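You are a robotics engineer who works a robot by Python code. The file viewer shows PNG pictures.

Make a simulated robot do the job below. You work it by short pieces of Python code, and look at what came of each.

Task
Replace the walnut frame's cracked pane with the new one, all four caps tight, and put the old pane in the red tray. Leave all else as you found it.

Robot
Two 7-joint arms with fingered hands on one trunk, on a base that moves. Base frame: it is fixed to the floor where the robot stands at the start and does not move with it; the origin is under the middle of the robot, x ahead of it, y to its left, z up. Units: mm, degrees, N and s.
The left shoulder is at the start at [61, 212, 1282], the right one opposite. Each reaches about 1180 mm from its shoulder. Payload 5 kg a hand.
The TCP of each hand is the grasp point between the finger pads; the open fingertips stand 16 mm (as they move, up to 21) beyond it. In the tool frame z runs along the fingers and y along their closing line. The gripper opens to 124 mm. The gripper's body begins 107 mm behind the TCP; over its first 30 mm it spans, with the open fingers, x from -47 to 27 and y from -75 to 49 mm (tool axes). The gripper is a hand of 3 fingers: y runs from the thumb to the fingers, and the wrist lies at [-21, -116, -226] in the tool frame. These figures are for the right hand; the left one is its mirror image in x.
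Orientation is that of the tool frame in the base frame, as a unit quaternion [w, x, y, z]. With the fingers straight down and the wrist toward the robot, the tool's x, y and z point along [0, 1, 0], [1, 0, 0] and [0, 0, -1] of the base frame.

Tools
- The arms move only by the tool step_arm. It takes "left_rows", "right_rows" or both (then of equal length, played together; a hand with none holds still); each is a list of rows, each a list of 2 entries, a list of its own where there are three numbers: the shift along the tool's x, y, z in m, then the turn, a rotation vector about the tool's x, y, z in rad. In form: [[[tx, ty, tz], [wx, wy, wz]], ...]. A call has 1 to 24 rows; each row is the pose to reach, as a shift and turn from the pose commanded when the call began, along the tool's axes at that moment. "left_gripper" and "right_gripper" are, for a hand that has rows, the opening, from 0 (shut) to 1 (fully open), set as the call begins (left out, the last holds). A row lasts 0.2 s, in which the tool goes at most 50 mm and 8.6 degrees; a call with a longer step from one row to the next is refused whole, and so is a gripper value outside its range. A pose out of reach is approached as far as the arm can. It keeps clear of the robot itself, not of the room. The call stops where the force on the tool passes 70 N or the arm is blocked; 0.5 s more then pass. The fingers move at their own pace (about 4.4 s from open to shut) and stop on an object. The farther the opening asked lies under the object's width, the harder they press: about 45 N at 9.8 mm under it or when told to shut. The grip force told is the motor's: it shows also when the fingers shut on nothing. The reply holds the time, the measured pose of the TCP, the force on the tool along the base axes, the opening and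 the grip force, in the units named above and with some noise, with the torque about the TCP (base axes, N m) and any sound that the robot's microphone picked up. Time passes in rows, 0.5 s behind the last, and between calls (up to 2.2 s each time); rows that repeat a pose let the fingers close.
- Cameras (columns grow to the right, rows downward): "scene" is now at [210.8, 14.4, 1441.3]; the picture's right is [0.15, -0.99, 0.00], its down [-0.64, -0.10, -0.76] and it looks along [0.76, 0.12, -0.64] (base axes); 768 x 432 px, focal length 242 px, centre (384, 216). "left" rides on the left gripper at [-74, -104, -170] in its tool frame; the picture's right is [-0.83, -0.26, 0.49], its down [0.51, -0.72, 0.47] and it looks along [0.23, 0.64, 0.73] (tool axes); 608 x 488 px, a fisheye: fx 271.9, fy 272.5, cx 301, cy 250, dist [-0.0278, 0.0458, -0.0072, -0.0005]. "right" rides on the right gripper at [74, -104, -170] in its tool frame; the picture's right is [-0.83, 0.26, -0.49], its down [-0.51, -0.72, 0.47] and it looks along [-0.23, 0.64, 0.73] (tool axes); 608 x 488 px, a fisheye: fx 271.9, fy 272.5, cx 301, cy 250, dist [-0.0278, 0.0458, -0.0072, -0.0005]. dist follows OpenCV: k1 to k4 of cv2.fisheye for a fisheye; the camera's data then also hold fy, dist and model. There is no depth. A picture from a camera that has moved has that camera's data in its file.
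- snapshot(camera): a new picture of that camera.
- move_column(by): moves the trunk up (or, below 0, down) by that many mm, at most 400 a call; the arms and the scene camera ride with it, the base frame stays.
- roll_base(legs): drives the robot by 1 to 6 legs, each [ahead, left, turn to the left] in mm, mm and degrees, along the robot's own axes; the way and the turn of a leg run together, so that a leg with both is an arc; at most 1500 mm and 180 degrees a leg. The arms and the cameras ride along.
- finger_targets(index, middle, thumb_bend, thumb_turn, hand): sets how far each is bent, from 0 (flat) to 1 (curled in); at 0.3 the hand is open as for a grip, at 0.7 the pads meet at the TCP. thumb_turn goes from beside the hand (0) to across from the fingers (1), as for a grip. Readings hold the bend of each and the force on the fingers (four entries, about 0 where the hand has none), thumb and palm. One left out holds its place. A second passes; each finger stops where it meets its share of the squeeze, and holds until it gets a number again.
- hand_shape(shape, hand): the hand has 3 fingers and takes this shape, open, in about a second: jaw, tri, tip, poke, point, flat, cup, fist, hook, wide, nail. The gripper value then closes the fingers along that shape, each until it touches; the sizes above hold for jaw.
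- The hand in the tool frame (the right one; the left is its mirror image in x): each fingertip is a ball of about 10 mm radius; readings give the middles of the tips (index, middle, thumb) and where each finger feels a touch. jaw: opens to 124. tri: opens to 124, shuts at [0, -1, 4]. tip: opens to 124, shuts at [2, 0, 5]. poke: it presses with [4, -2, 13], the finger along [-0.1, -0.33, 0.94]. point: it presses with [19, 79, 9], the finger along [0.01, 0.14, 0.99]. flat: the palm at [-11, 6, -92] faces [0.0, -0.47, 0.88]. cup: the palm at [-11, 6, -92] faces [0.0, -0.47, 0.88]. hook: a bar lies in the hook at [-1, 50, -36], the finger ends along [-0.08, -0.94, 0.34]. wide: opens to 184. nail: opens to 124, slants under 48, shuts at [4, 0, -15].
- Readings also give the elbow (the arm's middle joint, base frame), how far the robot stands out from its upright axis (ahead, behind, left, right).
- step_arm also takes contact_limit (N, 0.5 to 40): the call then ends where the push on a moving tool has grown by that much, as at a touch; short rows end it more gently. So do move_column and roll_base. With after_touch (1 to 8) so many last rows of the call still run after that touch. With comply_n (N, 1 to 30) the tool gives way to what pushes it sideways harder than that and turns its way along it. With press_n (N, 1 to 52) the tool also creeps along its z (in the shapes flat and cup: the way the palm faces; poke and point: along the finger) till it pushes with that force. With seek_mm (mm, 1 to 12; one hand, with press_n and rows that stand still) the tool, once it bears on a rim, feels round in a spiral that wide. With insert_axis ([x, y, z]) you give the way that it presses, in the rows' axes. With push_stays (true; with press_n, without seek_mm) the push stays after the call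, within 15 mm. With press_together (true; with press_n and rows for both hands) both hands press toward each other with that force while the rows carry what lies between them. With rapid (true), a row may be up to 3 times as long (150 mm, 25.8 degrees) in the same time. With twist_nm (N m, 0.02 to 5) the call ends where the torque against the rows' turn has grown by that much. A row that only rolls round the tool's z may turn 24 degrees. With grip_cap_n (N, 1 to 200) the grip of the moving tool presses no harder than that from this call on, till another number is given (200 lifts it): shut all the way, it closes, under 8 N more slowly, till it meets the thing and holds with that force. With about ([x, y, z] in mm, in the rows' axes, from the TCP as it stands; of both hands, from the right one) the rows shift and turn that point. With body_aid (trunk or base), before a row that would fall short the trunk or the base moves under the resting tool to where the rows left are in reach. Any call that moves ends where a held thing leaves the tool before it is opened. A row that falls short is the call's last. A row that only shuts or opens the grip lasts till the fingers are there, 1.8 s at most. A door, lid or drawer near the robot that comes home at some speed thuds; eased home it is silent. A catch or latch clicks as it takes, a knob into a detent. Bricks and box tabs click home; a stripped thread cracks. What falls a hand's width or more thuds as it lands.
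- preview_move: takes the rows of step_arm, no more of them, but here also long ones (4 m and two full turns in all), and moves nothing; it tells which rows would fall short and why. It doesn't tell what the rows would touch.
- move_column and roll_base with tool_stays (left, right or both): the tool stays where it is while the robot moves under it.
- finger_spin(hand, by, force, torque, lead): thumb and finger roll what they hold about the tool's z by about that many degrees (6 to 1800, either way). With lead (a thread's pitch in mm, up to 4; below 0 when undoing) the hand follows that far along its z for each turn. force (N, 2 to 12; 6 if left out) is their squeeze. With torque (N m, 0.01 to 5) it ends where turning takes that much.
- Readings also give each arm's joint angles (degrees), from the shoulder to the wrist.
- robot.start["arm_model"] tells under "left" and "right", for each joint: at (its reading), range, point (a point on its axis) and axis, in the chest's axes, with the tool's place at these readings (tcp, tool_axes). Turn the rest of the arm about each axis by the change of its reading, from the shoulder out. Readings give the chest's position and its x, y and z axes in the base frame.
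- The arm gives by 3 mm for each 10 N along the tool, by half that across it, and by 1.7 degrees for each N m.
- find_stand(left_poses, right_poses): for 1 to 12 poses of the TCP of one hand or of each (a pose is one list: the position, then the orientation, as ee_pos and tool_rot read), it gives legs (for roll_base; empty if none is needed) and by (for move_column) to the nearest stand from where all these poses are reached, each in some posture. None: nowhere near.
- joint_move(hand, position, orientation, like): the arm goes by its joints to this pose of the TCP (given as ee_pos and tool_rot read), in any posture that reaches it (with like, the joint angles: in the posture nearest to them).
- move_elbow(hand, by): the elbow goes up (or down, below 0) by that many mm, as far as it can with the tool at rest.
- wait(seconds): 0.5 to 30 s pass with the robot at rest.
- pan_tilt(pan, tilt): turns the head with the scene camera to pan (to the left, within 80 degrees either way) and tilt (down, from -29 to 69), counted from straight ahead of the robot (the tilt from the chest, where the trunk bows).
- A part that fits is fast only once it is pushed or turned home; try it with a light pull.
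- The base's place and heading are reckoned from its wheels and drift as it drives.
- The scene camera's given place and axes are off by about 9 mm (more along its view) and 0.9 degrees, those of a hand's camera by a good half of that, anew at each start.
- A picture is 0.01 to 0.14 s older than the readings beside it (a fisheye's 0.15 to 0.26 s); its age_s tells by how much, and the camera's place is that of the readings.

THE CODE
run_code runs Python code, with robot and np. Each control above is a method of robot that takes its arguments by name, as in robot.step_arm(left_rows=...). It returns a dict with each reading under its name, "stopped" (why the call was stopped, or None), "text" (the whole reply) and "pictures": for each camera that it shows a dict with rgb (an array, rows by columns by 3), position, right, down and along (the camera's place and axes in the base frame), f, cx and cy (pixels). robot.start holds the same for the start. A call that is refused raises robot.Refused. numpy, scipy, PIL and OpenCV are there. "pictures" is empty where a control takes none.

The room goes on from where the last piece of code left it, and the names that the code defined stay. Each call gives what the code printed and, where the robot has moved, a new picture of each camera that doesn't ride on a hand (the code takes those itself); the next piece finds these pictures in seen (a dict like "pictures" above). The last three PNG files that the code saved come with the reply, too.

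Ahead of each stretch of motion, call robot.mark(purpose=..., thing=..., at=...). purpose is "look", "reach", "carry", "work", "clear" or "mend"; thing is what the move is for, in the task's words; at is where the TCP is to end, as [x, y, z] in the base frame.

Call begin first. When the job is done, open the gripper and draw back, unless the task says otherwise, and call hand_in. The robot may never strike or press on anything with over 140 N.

Request:
begin()

```text
The code runs in /workdir/runs/start0.
t: 0.0
left_ee_pos: [708.3, 317.0, 984.5]
left_tool_rot: [0.001, 0.707, 0.707, 0.0]
left_contact_force: [0.3, 0.2, -0.5]
left_torque: [0.04, -0.02, 0.0]
left_gripper_width: 123.7
left_grasp_force: 0.1
left_shape: jaw
left_bend: [0.3, 0.3, 0.3, 0.97]
left_finger forces: [0.0, 0.0, 0.1, 0.0, 0.0, 0.0]
left_fingertips: [[-9.3, 70.4, 4.1], [15.5, 70.9, 5.0], [0.3, -71.5, 2.4]]
left_joint angles: [50.7, 39.0, -12.4, 115.5, 34.9, -93.8, 25.0]
left_elbow: [264.8, 507.0, 968.8]
right_ee_pos: [704.9, -251.6, 1071.9]
right_tool_rot: [0.0, 0.707, 0.707, 0.0]
right_contact_force: [0.3, 0.5, -0.4]
right_torque: [-0.04, 0.02, 0.01]
right_gripper_width: 123.9
right_grasp_force: 0.1
right_shape: jaw
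right_bend: [0.3, 0.3, 0.3, 0.97]
right_finger forces: [0.1, 0.0, 0.0, 0.0, 0.0, 0.1]
right_fingertips: [[9.0, 70.4, 4.5], [-16.0, 71.8, 4.0], [0.4, -72.0, 1.7]]
right_joint angles: [75.7, 52.6, -40.9, 118.7, -131.1, 91.0, -133.1]
right_elbow: [321.9, -577.8, 1116.2]
trunk travel left (down, up): [-473.0, 91.0]
robot x, y, heading: [-4.4, -3.6, -0.4]
stands out: [805.0, 260.0, 600.0, 673.0]
chest position: [41.7, -0.6, 1289.8]
chest axes: [[0.919, 0.0, -0.3942], [0.0, 1.0, 0.0], [0.3942, 0.0, 0.919]]
head pan, tilt: [8.7, 40.1]
at 0 s; pictures: scene
```

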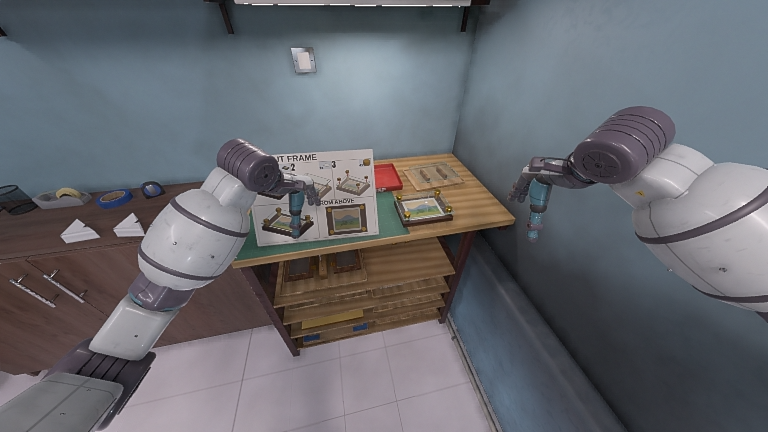

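```python
from PIL import Image
import cv2
print(robot.start.keys())
def save(p,name,scale=1,box=None):
    im=Image.fromarray(p['rgb'] if isinstance(p,dict) else p)
    if box: im=im.crop(box)
    if scale!=1: im=im.resize((int(im.width*scale),int(im.height*scale)),Image.LANCZOS)
    im.save(name)
s=robot.snapshot(camera='scene'); print(s.keys())
p=s['pictures']['scene']
print({k:v for k,v in p.items() if k!='rgb'})
save(p,'s.png',5,(230,130,530,300))
for c in ['left','right']:
    q=robot.snapshot(camera=c)['pictures'][c]
    print({k:v for k,v in q.items() if k!='rgb'})
    save(q,c+'.png',2)
print(robot.start['arm_model'])
```

```text
dict_keys(['stopped', 'text', 't', 'left_ee_pos', 'left_tool_rot', 'left_contact_force', 'left_torque', 'left_gripper_width', 'left_grasp_force', 'left_shape', 'left_bend', 'left_finger forces', 'left_fingertips', 'left_joint angles', 'left_elbow', 'right_ee_pos', 'right_tool_rot', 'right_contact_force', 'right_torque', 'right_gripper_width', 'right_grasp_force', 'right_shape', 'right_bend', 'right_finger forces', 'right_fingertips', 'right_joint angles', 'right_elbow', 'trunk travel left (down, up)', 'robot x, y, heading', 'stands out', 'chest position', 'chest axes', 'head pan, tilt', 'pictures', 'arm_model'])
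dict_keys(['stopped', 'text', 'taken', 'pictures'])
{'position': array([ 210.8,   14.4, 1441.3]), 'right': array([ 0.1511, -0.9885,  0.    ]), 'down': array([-0.6367, -0.0973, -0.7649]), 'along': array([ 0.7561,  0.1156, -0.6441]), 'f': 241.8, 'cx': 384.0, 'cy': 216.0, 'age_s': 0.033}
{'position': array([ 606.3,  243.1, 1155.4]), 'right': array([-0.2611, -0.8302, -0.4926]), 'down': array([-0.7228,  0.5064, -0.4702]), 'along': array([ 0.6398,  0.2333, -0.7323]), 'f': 271.9, 'cx': 301.0, 'cy': 250.0, 'fy': 272.5, 'dist': array([-0.0278,  0.0458, -0.0072, -0.0005]), 'model': 'fisheye', 'age_s': 0.214}
{'position': array([ 600.7, -177.7, 1241. ]), 'right': array([ 0.262 , -0.8305,  0.4917]), 'down': array([-0.7211, -0.507 , -0.4722]), 'along': array([ 0.6414, -0.2307, -0.7317]), 'f': 271.9, 'cx': 301.0, 'cy': 250.0, 'fy': 272.5, 'dist': array([-0.0278,  0.0458, -0.0072, -0.0005]), 'model': 'fisheye', 'age_s': 0.184}
{'left': {'at': [50.73, 38.97, -12.39, 115.54, 34.89, -93.77, 25.03], 'range': [[-66.0, 170.0], [-23.0, 147.0], [-147.0, 147.0], [2.0, 144.0], [-164.0, 164.0], [-115.0, 115.0], [-172.0, 172.0]], 'point': [[20.0, 127.9, 0.0], [20.0, 211.7, 0.0], [106.4, 302.0, -70.6], [333.9, 506.6, -211.3], [420.0, 464.8, -101.4], [537.9, 338.2, 144.0], [585.6, 338.2, 116.7]], 'axis': [[0.0, -1.0, 0.0], [0.633, 0.0, 0.7742], [-0.6019, -0.629, 0.4921], [0.3398, -0.7593, -0.5549], [-0.3925, 0.4217, -0.8174], [-0.2101, -0.9063, -0.3667], [-0.8676, 0.0, 0.4972]], 'slides': [False, False, False, False, False, False, False], 'tcp': [733.1, 316.9, -17.7], 'tool_axes': [[-0.0003, 1.0, -0.0004], [0.9192, 0.0004, 0.3937], [0.3937, -0.0003, -0.9192]]}, 'right': {'at': [75.7, 52.61, -40.9, 118.7, -131.12, 91.02, -133.08], 'range': [[-66.0, 170.0], [-23.0, 147.0], [-147.0, 147.0], [2.0, 144.0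], [-164.0, 164.0], [-115.0, 115.0], [-172.0, 172.0]], 'point': [[20.0, -128.0, 0.0], [20.0, -211.7, 0.0], [104.4, -325.8, -21.5], [326.3, -577.6, -50.1], [402.4, -492.6, 40.7], [499.5, -273.3, 221.3], [547.3, -273.3, 194.1]], 'axis': [[0.0, -1.0, 0.0], [-0.247, 0.0, -0.969], [0.5884, -0.7946, -0.15], [-0.4202, -0.4589, 0.7828], [0.3234, 0.7303, 0.6017], [-0.3623, 0.683, -0.6342], [0.8682, -0.0001, -0.4961]], 'slides': [False, False, False, False, False, False, False], 'tcp': [695.0, -251.9, 59.9], 'tool_axes': [[0.0001, 1.0, -0.0001], [0.9188, 0.0, 0.3948], [0.3948, -0.0001, -0.9188]]}}
at 0 s; pictures: s.png, left.png, right.png
```

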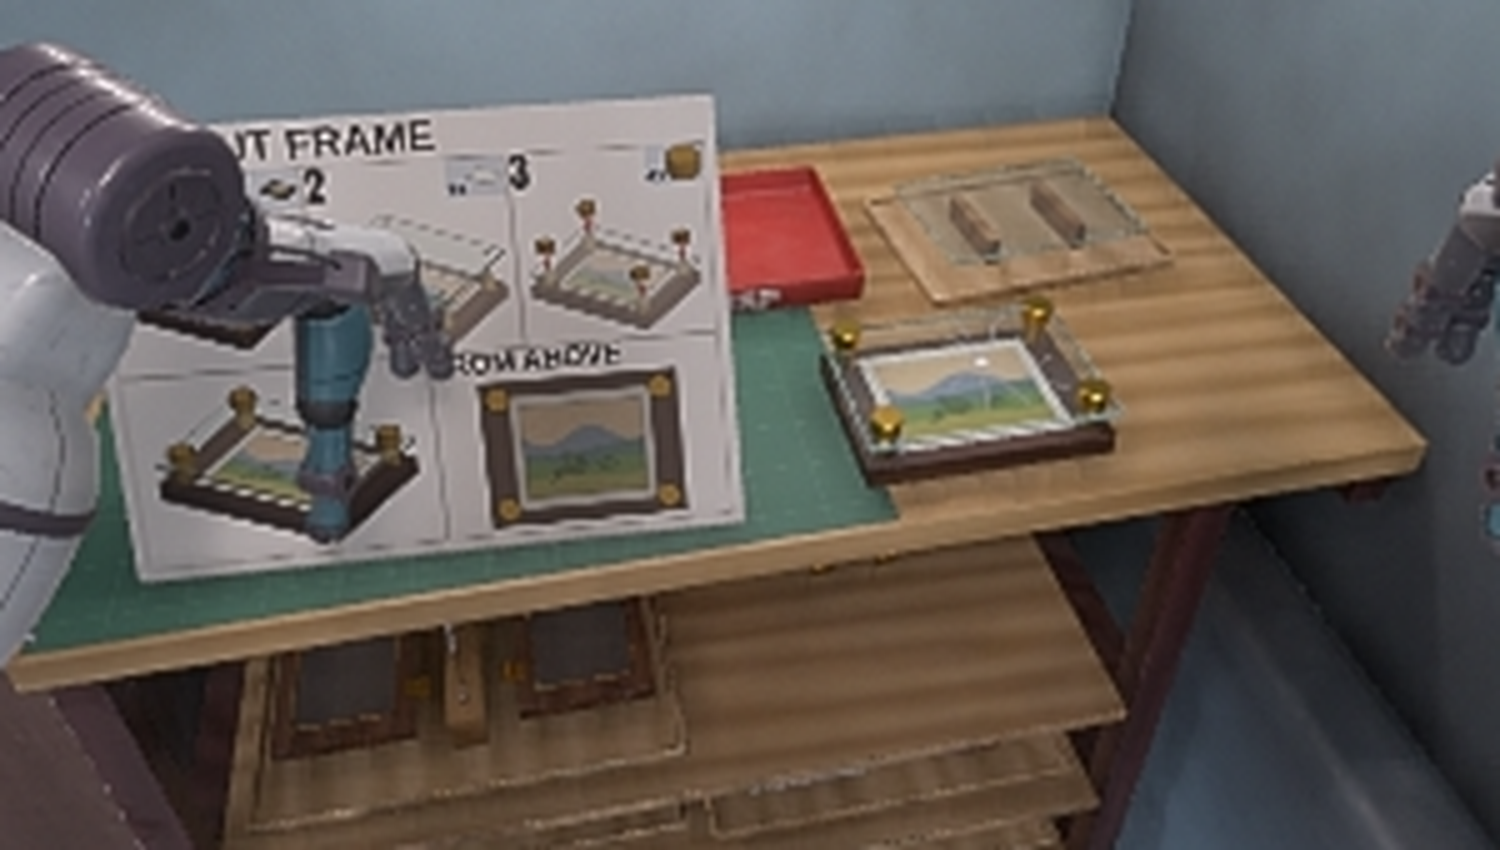

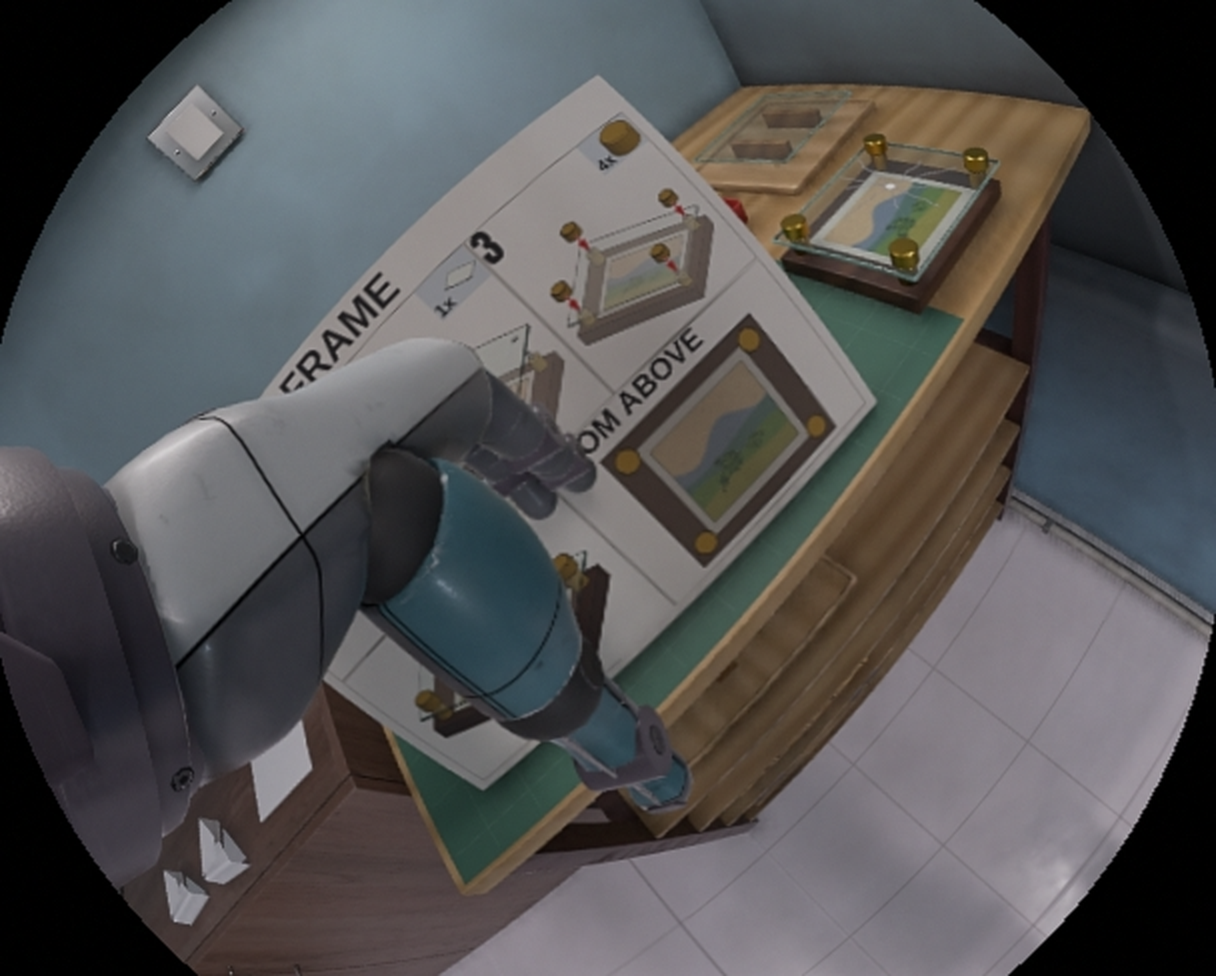

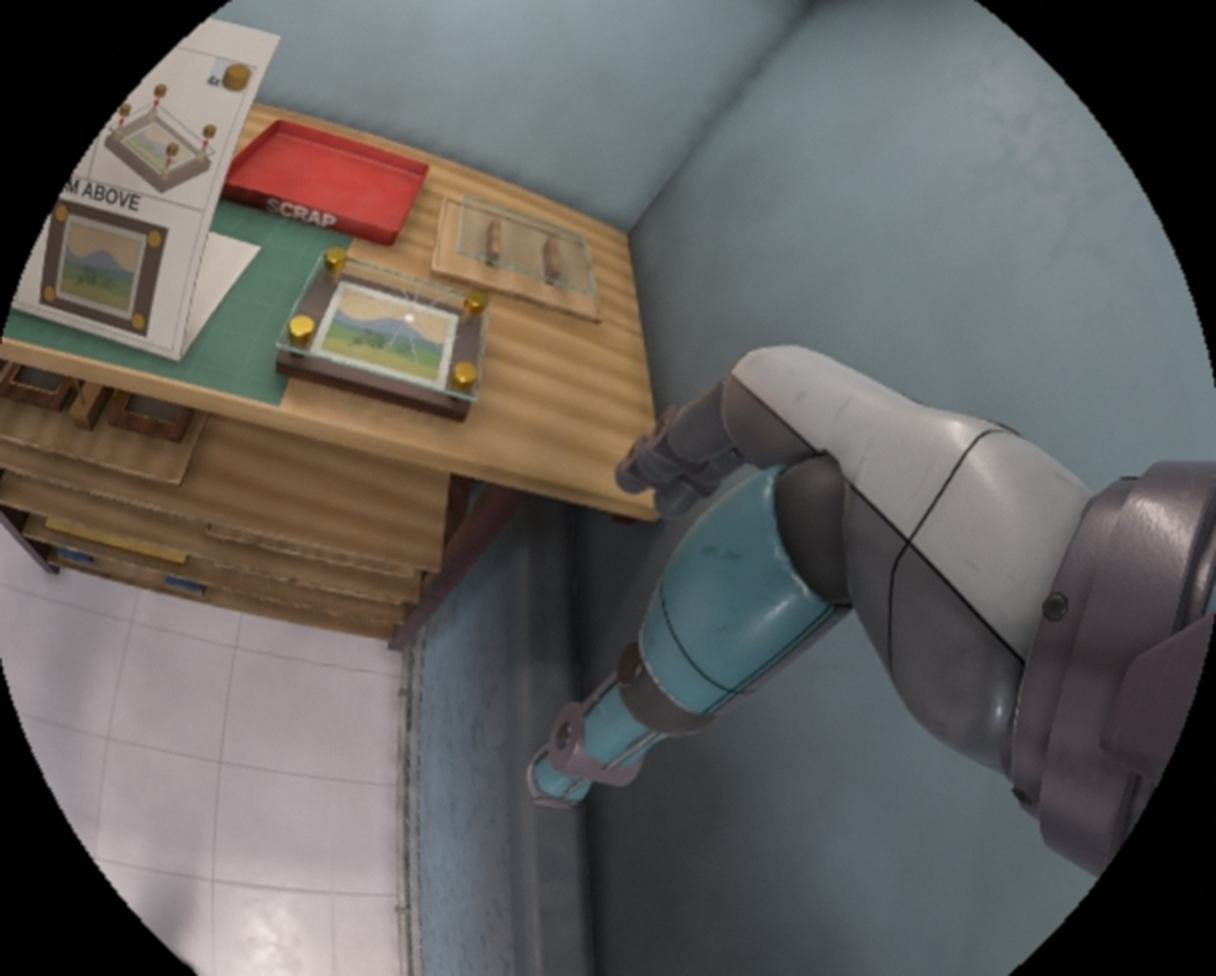

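```python
from scipy.spatial.transform import Rotation as Rot
from PIL import ImageDraw
np.set_printoptions(precision=2,suppress=True)
def snap(c): return robot.snapshot(camera=c)['pictures'][c]
def avg(c,n=6):
    ps=[snap(c) for _ in range(n)]
    p=dict(ps[-1]); p['rgb']=np.clip(np.mean([q['rgb'].astype(float) for q in ps],0)+.5,0,255).astype(np.uint8)
    for k in ['position','right','down','along']: p[k]=np.mean([q[k] for q in ps],0)
    return p
def camR(p): return np.array([p['right'],p['down'],p['along']],float)
def ray(p,u,v):
    if p.get('model')=='fisheye':
        x=(u-p['cx'])/p['f']; y=(v-p['cy'])/p['fy']; td=np.hypot(x,y); k=p['dist']; t=td
        for _ in range(30):
            t-= (t*(1+k[0]*t**2+k[1]*t**4+k[2]*t**6+k[3]*t**8)-td)/(1+3*k[0]*t**2+5*k[1]*t**4+7*k[2]*t**6+9*k[3]*t**8)
        d=np.array([np.sin(t)*x/max(td,1e-9),np.sin(t)*y/max(td,1e-9),np.cos(t)])
    else:
        d=np.array([(u-p['cx'])/p['f'],(v-p['cy'])/p['f'],1.]); d/=np.linalg.norm(d)
    return np.array(p['position'],float), camR(p).T@d
def proj(p,X):
    X=np.asarray(X,float); c=(X-p['position'])@camR(p).T
    if p.get('model')=='fisheye':
        r=np.hypot(c[...,0],c[...,1]); t=np.arctan2(r,c[...,2]); k=p['dist']
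        td=t*(1+k[0]*t**2+k[1]*t**4+k[2]*t**6+k[3]*t**8); r=np.maximum(r,1e-9)
        return np.stack([p['cx']+p['f']*td*c[...,0]/r,p['cy']+p['fy']*td*c[...,1]/r],-1)
    return np.stack([p['cx']+p['f']*c[...,0]/c[...,2],p['cy']+p['f']*c[...,1]/c[...,2]],-1)
def onz(p,u,v,z):
    o,d=ray(p,u,v); return o+d*(z-o[2])/d[2]
def tri(obs):
    A=np.zeros((3,3));b=np.zeros(3)
    for p,u,v in obs:
        o,d=ray(p,u,v); M=np.eye(3)-np.outer(d,d); A+=M; b+=M@o
    X=np.linalg.solve(A,b)
    return X,[np.round(proj(p,X)-[u,v],1) for p,u,v in obs]
def zoom(p,name,box,scale,step=10,pts=None):
    im=Image.fromarray(p['rgb']).crop(box); im=im.resize((im.width*scale,im.height*scale),Image.BICUBIC)
    d=ImageDraw.Draw(im)
    for u in range((box[0]//step+1)*step,box[2],step):
        x=(u-box[0]+.5)*scale; d.line([(x,0),(x,8)],fill=(255,255,0)); d.text((x-8,9),str(u),fill=(255,255,0))
    for v in range((box[1]//step+1)*step,box[3],step):
        y=(v-box[1]+.5)*scale; d.line([(0,y),(8,y)],fill=(255,255,0)); d.text((10,y-5),str(v),fill=(255,255,0))
    if pts is not None:
        for X in pts:
            u,v=proj(p,X); x=(u-box[0]+.5)*scale; y=(v-box[1]+.5)*scale
            d.ellipse([x-1,y-1,x+1,y+1],fill=(255,0,255))
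    im.save(name)
def ortho(p,name,x0,x1,y0,y1,z,res=4,grid=20,pts=None):
    # up = +x, left=+y
    xs=x1-(np.arange(int((x1-x0)*res))+.5)/res; ys=y1-(np.arange(int((y1-y0)*res))+.5)/res
    X,Y=np.meshgrid(xs,ys,indexing='ij'); P=np.stack([X,Y,np.full_like(X,z)],-1)
    uv=proj(p,P).astype(np.float32)
    a=cv2.remap(p['rgb'],uv[...,0],uv[...,1],cv2.INTER_CUBIC)
    if name:
        im=Image.fromarray(a); d=ImageDraw.Draw(im)
        for x in range(int(np.ceil(x0/grid)*grid),int(x1),grid):
            d.text((2,(x1-x)*res-5),str(x),fill=(255,255,0))
            for y in range(int(np.ceil(y0/grid)*grid),int(y1),grid):
                cx,cy=(y1-y)*res,(x1-x)*res; d.line([(cx-2,cy),(cx+2,cy)],fill=(0,255,255)); d.line([(cx,cy-2),(cx,cy+2)],fill=(0,255,255))
        for y in range(int(np.ceil(y0/grid)*grid),int(y1),grid): d.text(((y1-y)*res-10,2),str(y),fill=(255,255,0))
        if pts is not None:
            for q in pts:
                cx,cy=(y1-q[1])*res,(x1-q[0])*res; d.ellipse([cx-1,cy-1,cx+1,cy+1],fill=(255,0,255))
        im.save(name)
    return a
S0=avg('scene');L0=avg('left');R0=avg('right')
zoom(S0,'s.png',(365,150,480,235),12)
zoom(L0,'l.png',(335,30,515,165),8)
zoom(R0,'r.png',(100,50,320,220),7)
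```

```text
at 0 s; pictures: s.png, l.png, r.png
```

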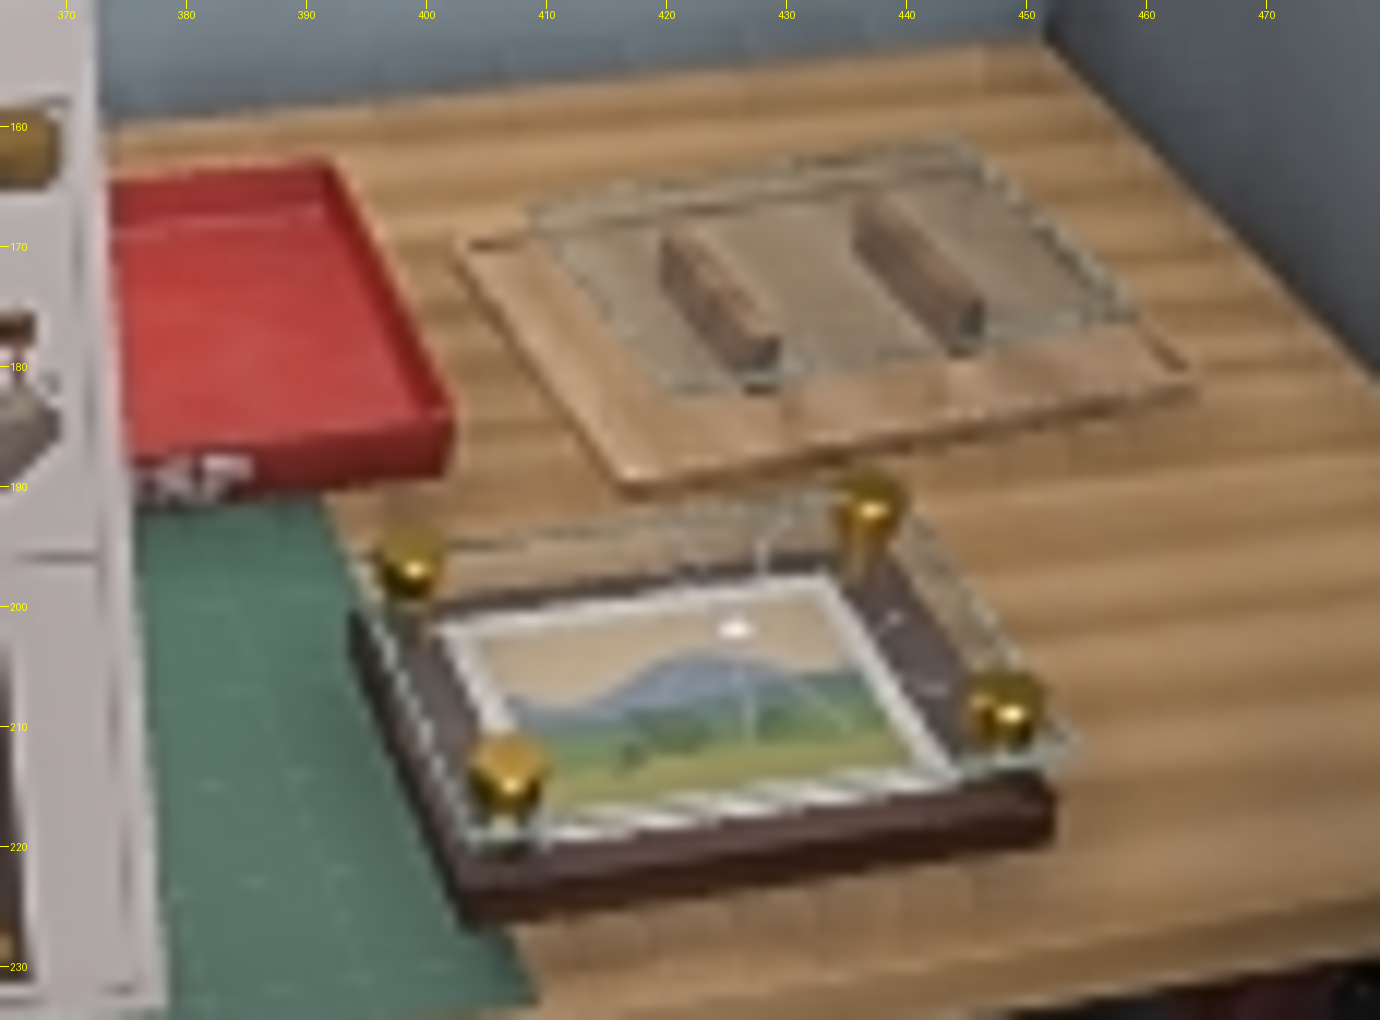

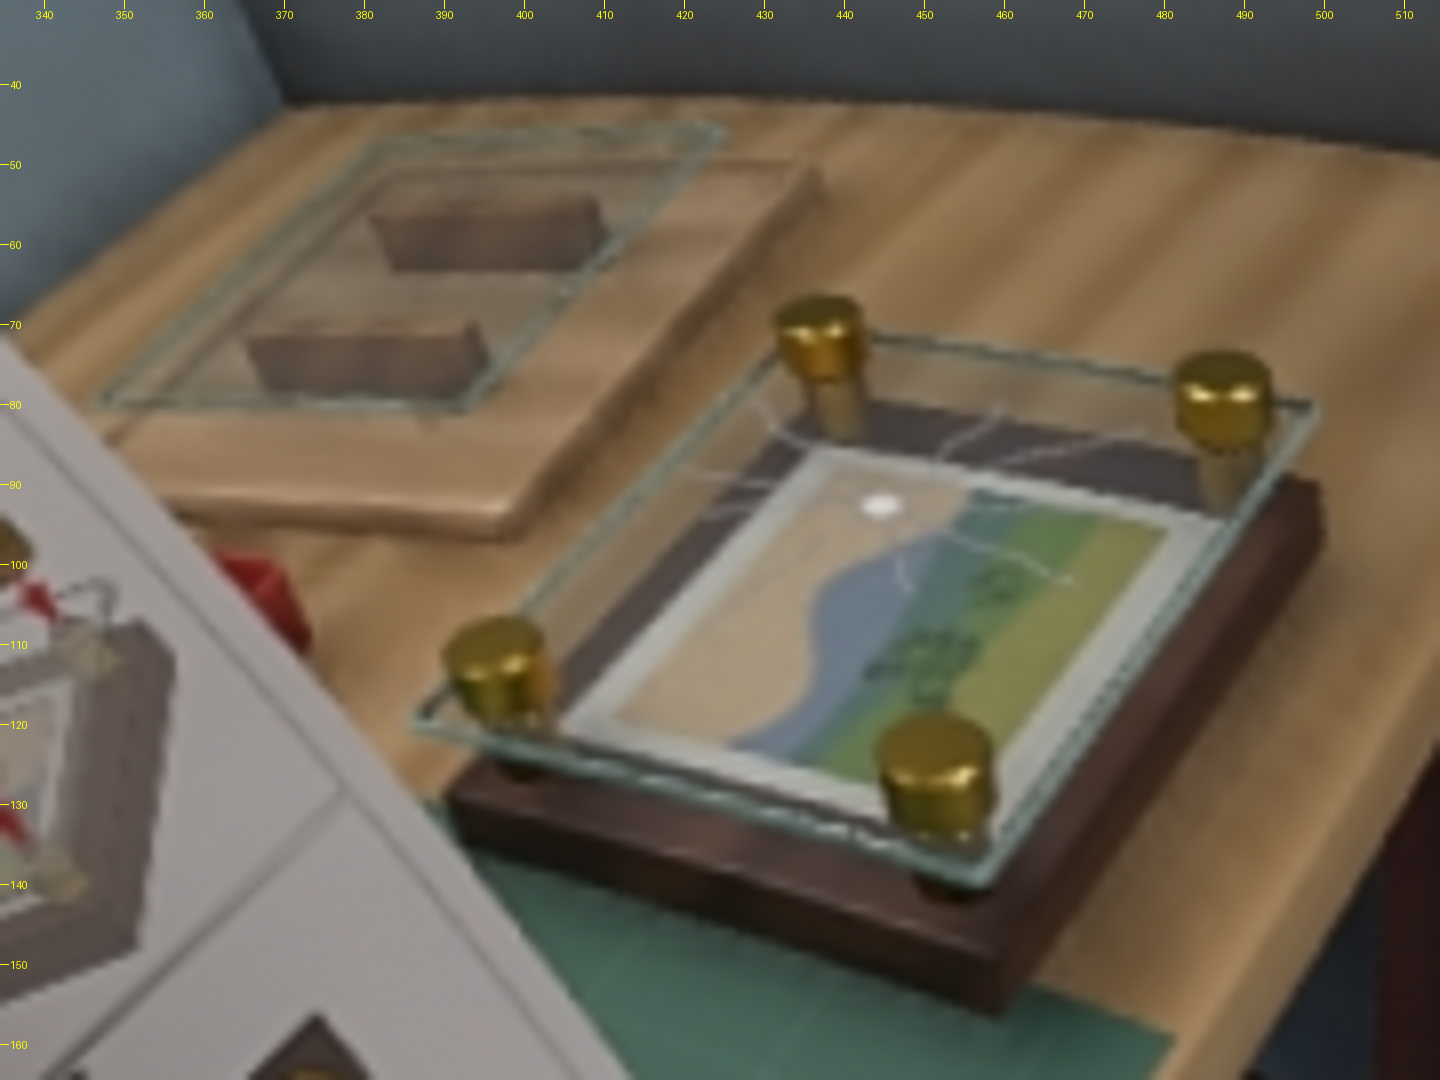

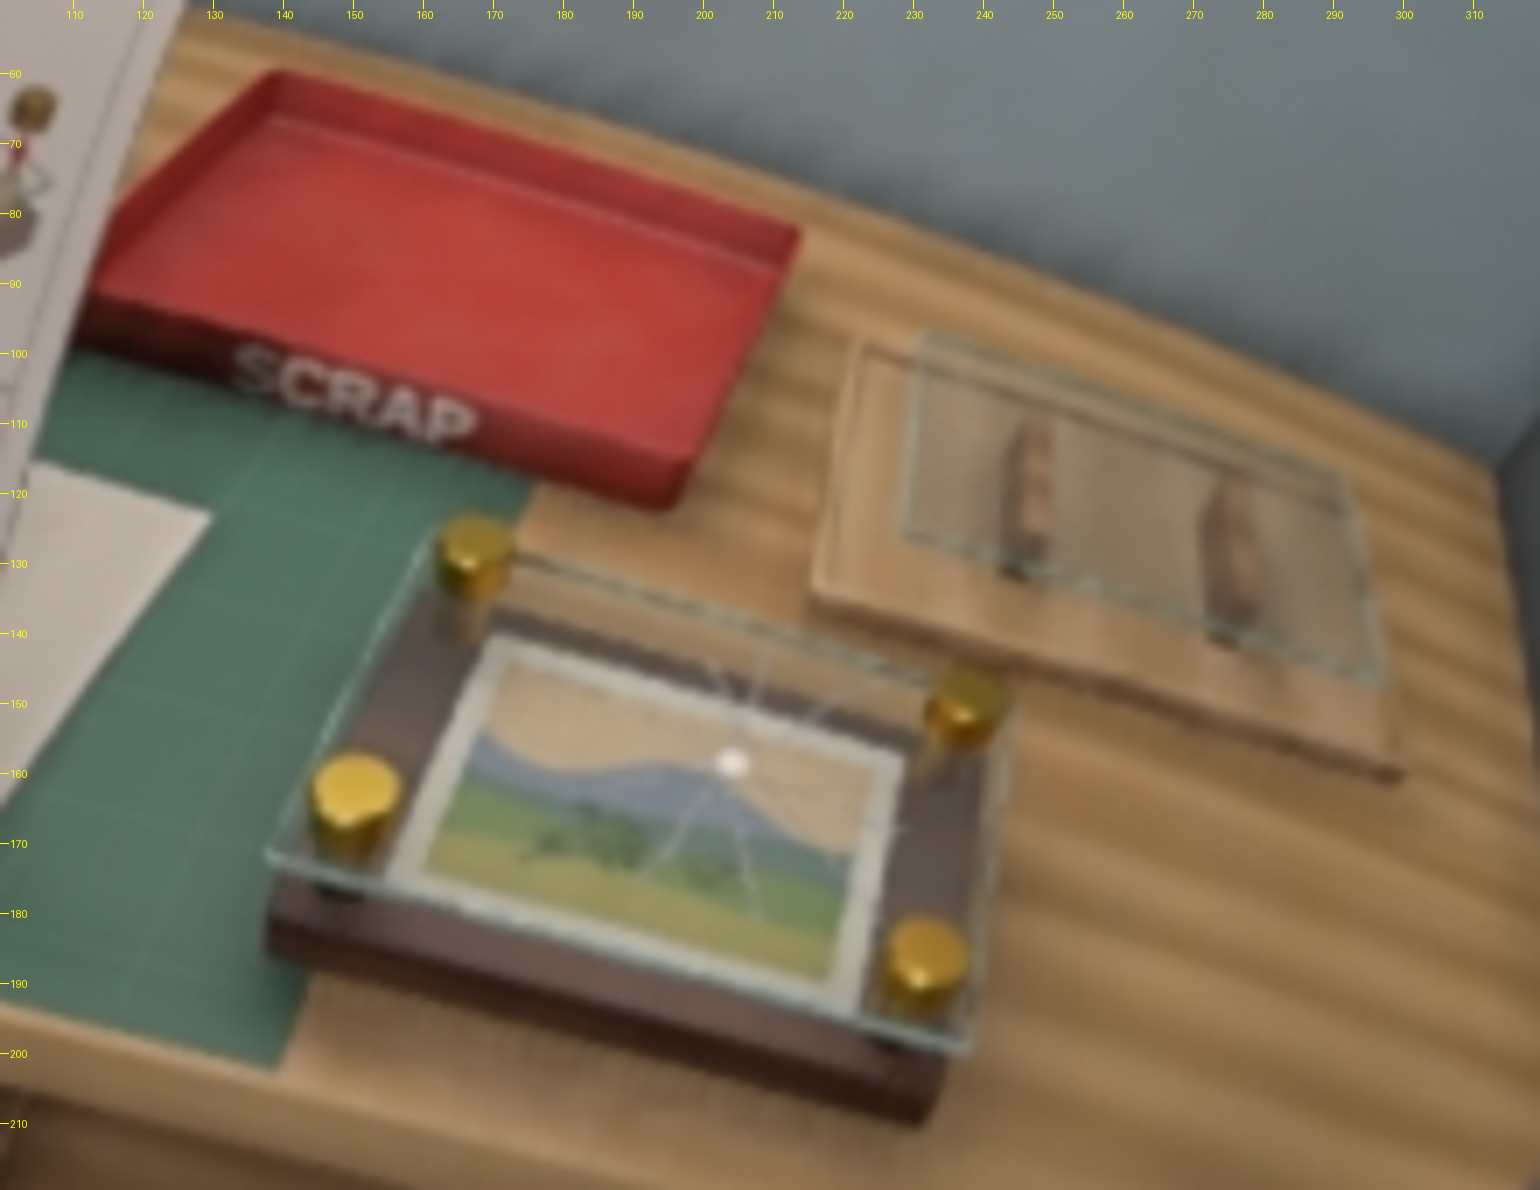

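```python
def Z(p,box,sc): return lambda x,y:(p,box[0]+x/sc-.5,box[1]+y/sc-.5)
s_=Z(S0,(365,150),12); l_=Z(L0,(335,30),8); r_=Z(R0,(100,50),7)
pts={
'capNL':[s_(508,762),l_(934,745),r_(356,788)],
'capNR':[s_(1008,695),l_(1224,375),r_(927,950)],
'capFL':[s_(410,550),l_(495,648),r_(477,543)],
'capFR':[s_(871,494),l_(819,315),r_(968,697)],
'paneNL':[s_(472,840),l_(985,878),r_(270,853)],
'paneNR':[s_(1080,745),l_(1317,405),r_(968,1048)],
'spot':[s_(735,628),l_(881,505),r_(732,763)],
'frNLbot':[s_(468,930),l_(1000,1018),r_(268,955)],
'frNRbot':[s_(1054,842),l_(1324,545),r_(922,1130)],
'newNL':[s_(668,393),l_(466,405),r_(903,530)],
'newNR':[s_(1143,315),l_(724,128),r_(1386,682)],
'newFL':[s_(525,208),l_(100,402),r_(922,330)],
'newFR':[s_(958,143),l_(378,143),r_(1345,478)],
'boardNL':[s_(625,480),l_(503,510),r_(820,585)],
'matN':[s_(540,1003),l_(1176,1040),r_(275,1072)],
'tableFR':[s_(1043,42),l_(287,105),r_(1497,468)],
'trayNR':[s_(453,405),l_(278,562),r_(690,460)],
'trayFR':[s_(330,158),r_(803,230)],
}
P0={}
for k,o in pts.items():
    X,e=tri(o); P0[k]=X; print(k,X,e, tri(o[1:])[0] if len(o)>2 else '')
zoom(L0,'l.png',(120,30,450,400),4,20)
```

```text
capNL [907.94  31.52 878.11] [array([ 1.1, -1. ]), array([-0.4,  2.1]), array([-1.4,  0.3])] [909.07  29.12 879.96]
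capNR [ 966.19 -120.12  878.23] [array([ 0.6, -1.2]), array([1. , 2.3]), array([-0.6, -0.2])] [ 967.48 -121.1   880.29]
capFL [1015.22   73.29  876.41] [array([ 1. , -0.5]), array([-0.7,  1. ]), array([-1.2,  0.2])] [1016.25   71.1   877.26]
capFR [1072.37  -78.85  877.63] [array([ 0.5, -0.8]), array([1. , 1.8]), array([-0.4, -0.7])] [1073.86  -79.94  878.65]
paneNL [884.93  40.77 864.46] [array([ 0.9, -0.9]), array([-0.7,  1.3]), array([-1.3,  1. ])] [885.79  38.93 866.35]
paneNR [ 957.92 -143.7   864.89] [array([ 0.4, -0.7]), array([1. , 1.9]), array([-0.1, -0.9])] [ 958.76 -144.45  866.03]
spot [1004.16  -35.81  864.79] [array([ 0.7, -0.7]), array([0.4, 1.6]), array([-0.7, -0.4])] [1005.31  -37.35  865.79]
frNLbot [886.56  39.95 824.86] [array([ 0.9, -0.7]), array([-0.6,  1.4]), array([-1. ,  0.5])] [887.25  38.05 826.48]
frNRbot [ 957.73 -142.97  825.13] [array([ 0.5, -0.8]), array([0.8, 1.9]), array([-0.3, -0.5])] [ 958.58 -143.74  826.73]
newNL [1164.32   -9.57  854.26] [array([ 0.8, -0.6]), array([0.1, 1.1]), array([-1. , -0.2])] [1166.39  -11.62  854.79]
newNR [1257.34 -189.33  851.8 ] [array([ 0., -1.]), array([1.4, 1.5]), array([-0. , -0.4])] [1259.61 -189.44  853.14]
newFL [1296.07   56.56  855.33] [array([ 0.3, -0.5]), array([-0. ,  0.3]), array([-0.6,  0.3])] [1298.09   55.8   855.67]
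newFR [1392.82 -122.71  851.03] [array([ 0. , -0.7]), array([1., 1.]), array([-0.2, -0.3])] [1396.   -123.06  851.63]
boardNL [1137.68    3.31  832.65] [array([ 0.9, -0.9]), array([-0.1,  1.1]), array([-1.2,  0.3])] [1139.74    1.28  833.82]
matN [858.5   14.62 823.1 ] [array([ 1.1, -0.6]), array([-0.6,  1.6]), array([-1.1,  0. ])] [859.24  12.33 824.46]
tableFR [1583.42 -176.13  814.16] [array([-0., -1.]), array([1.5, 1.2]), array([-0.2, -0.4])] [1589.62 -176.75  814.72]
trayNR [1147.26   70.93  848.85] [array([ 0.6, -0. ]), array([-0.1,  0.8]), array([-0.4, -0.7])] [1148.03   69.37  848.6 ]
trayFR [1349.63  146.07  842.04] [array([ 0. , -0.2]), array([-0.2,  0.3])]
at 0 s; pictures: l.png
```

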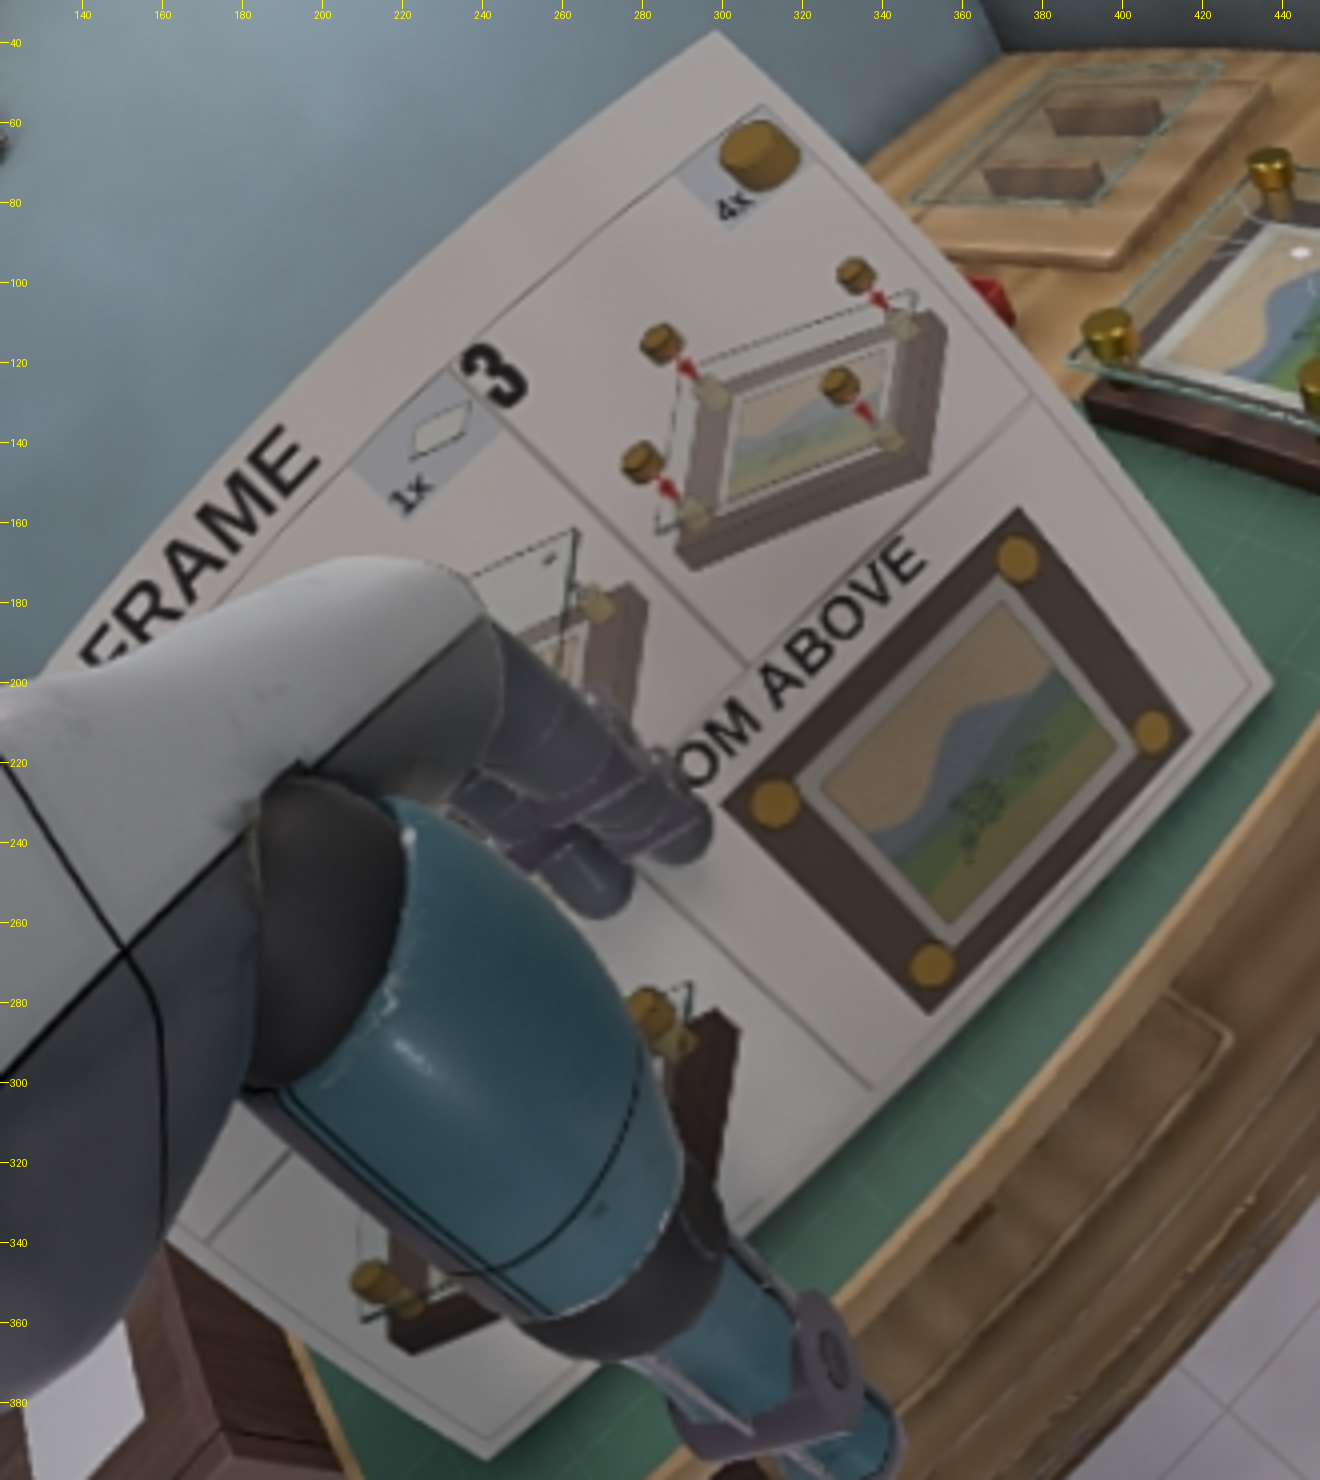

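```python
zoom(S0,'s.png',(200,0,600,432),3,20)
zoom(R0,'r.png',(0,0,440,488),3,20)
ortho(R0,'o.png',1100,1450,-250,120,854,4)
```

```text
at 0 s; pictures: s.png, r.png, o.png
```

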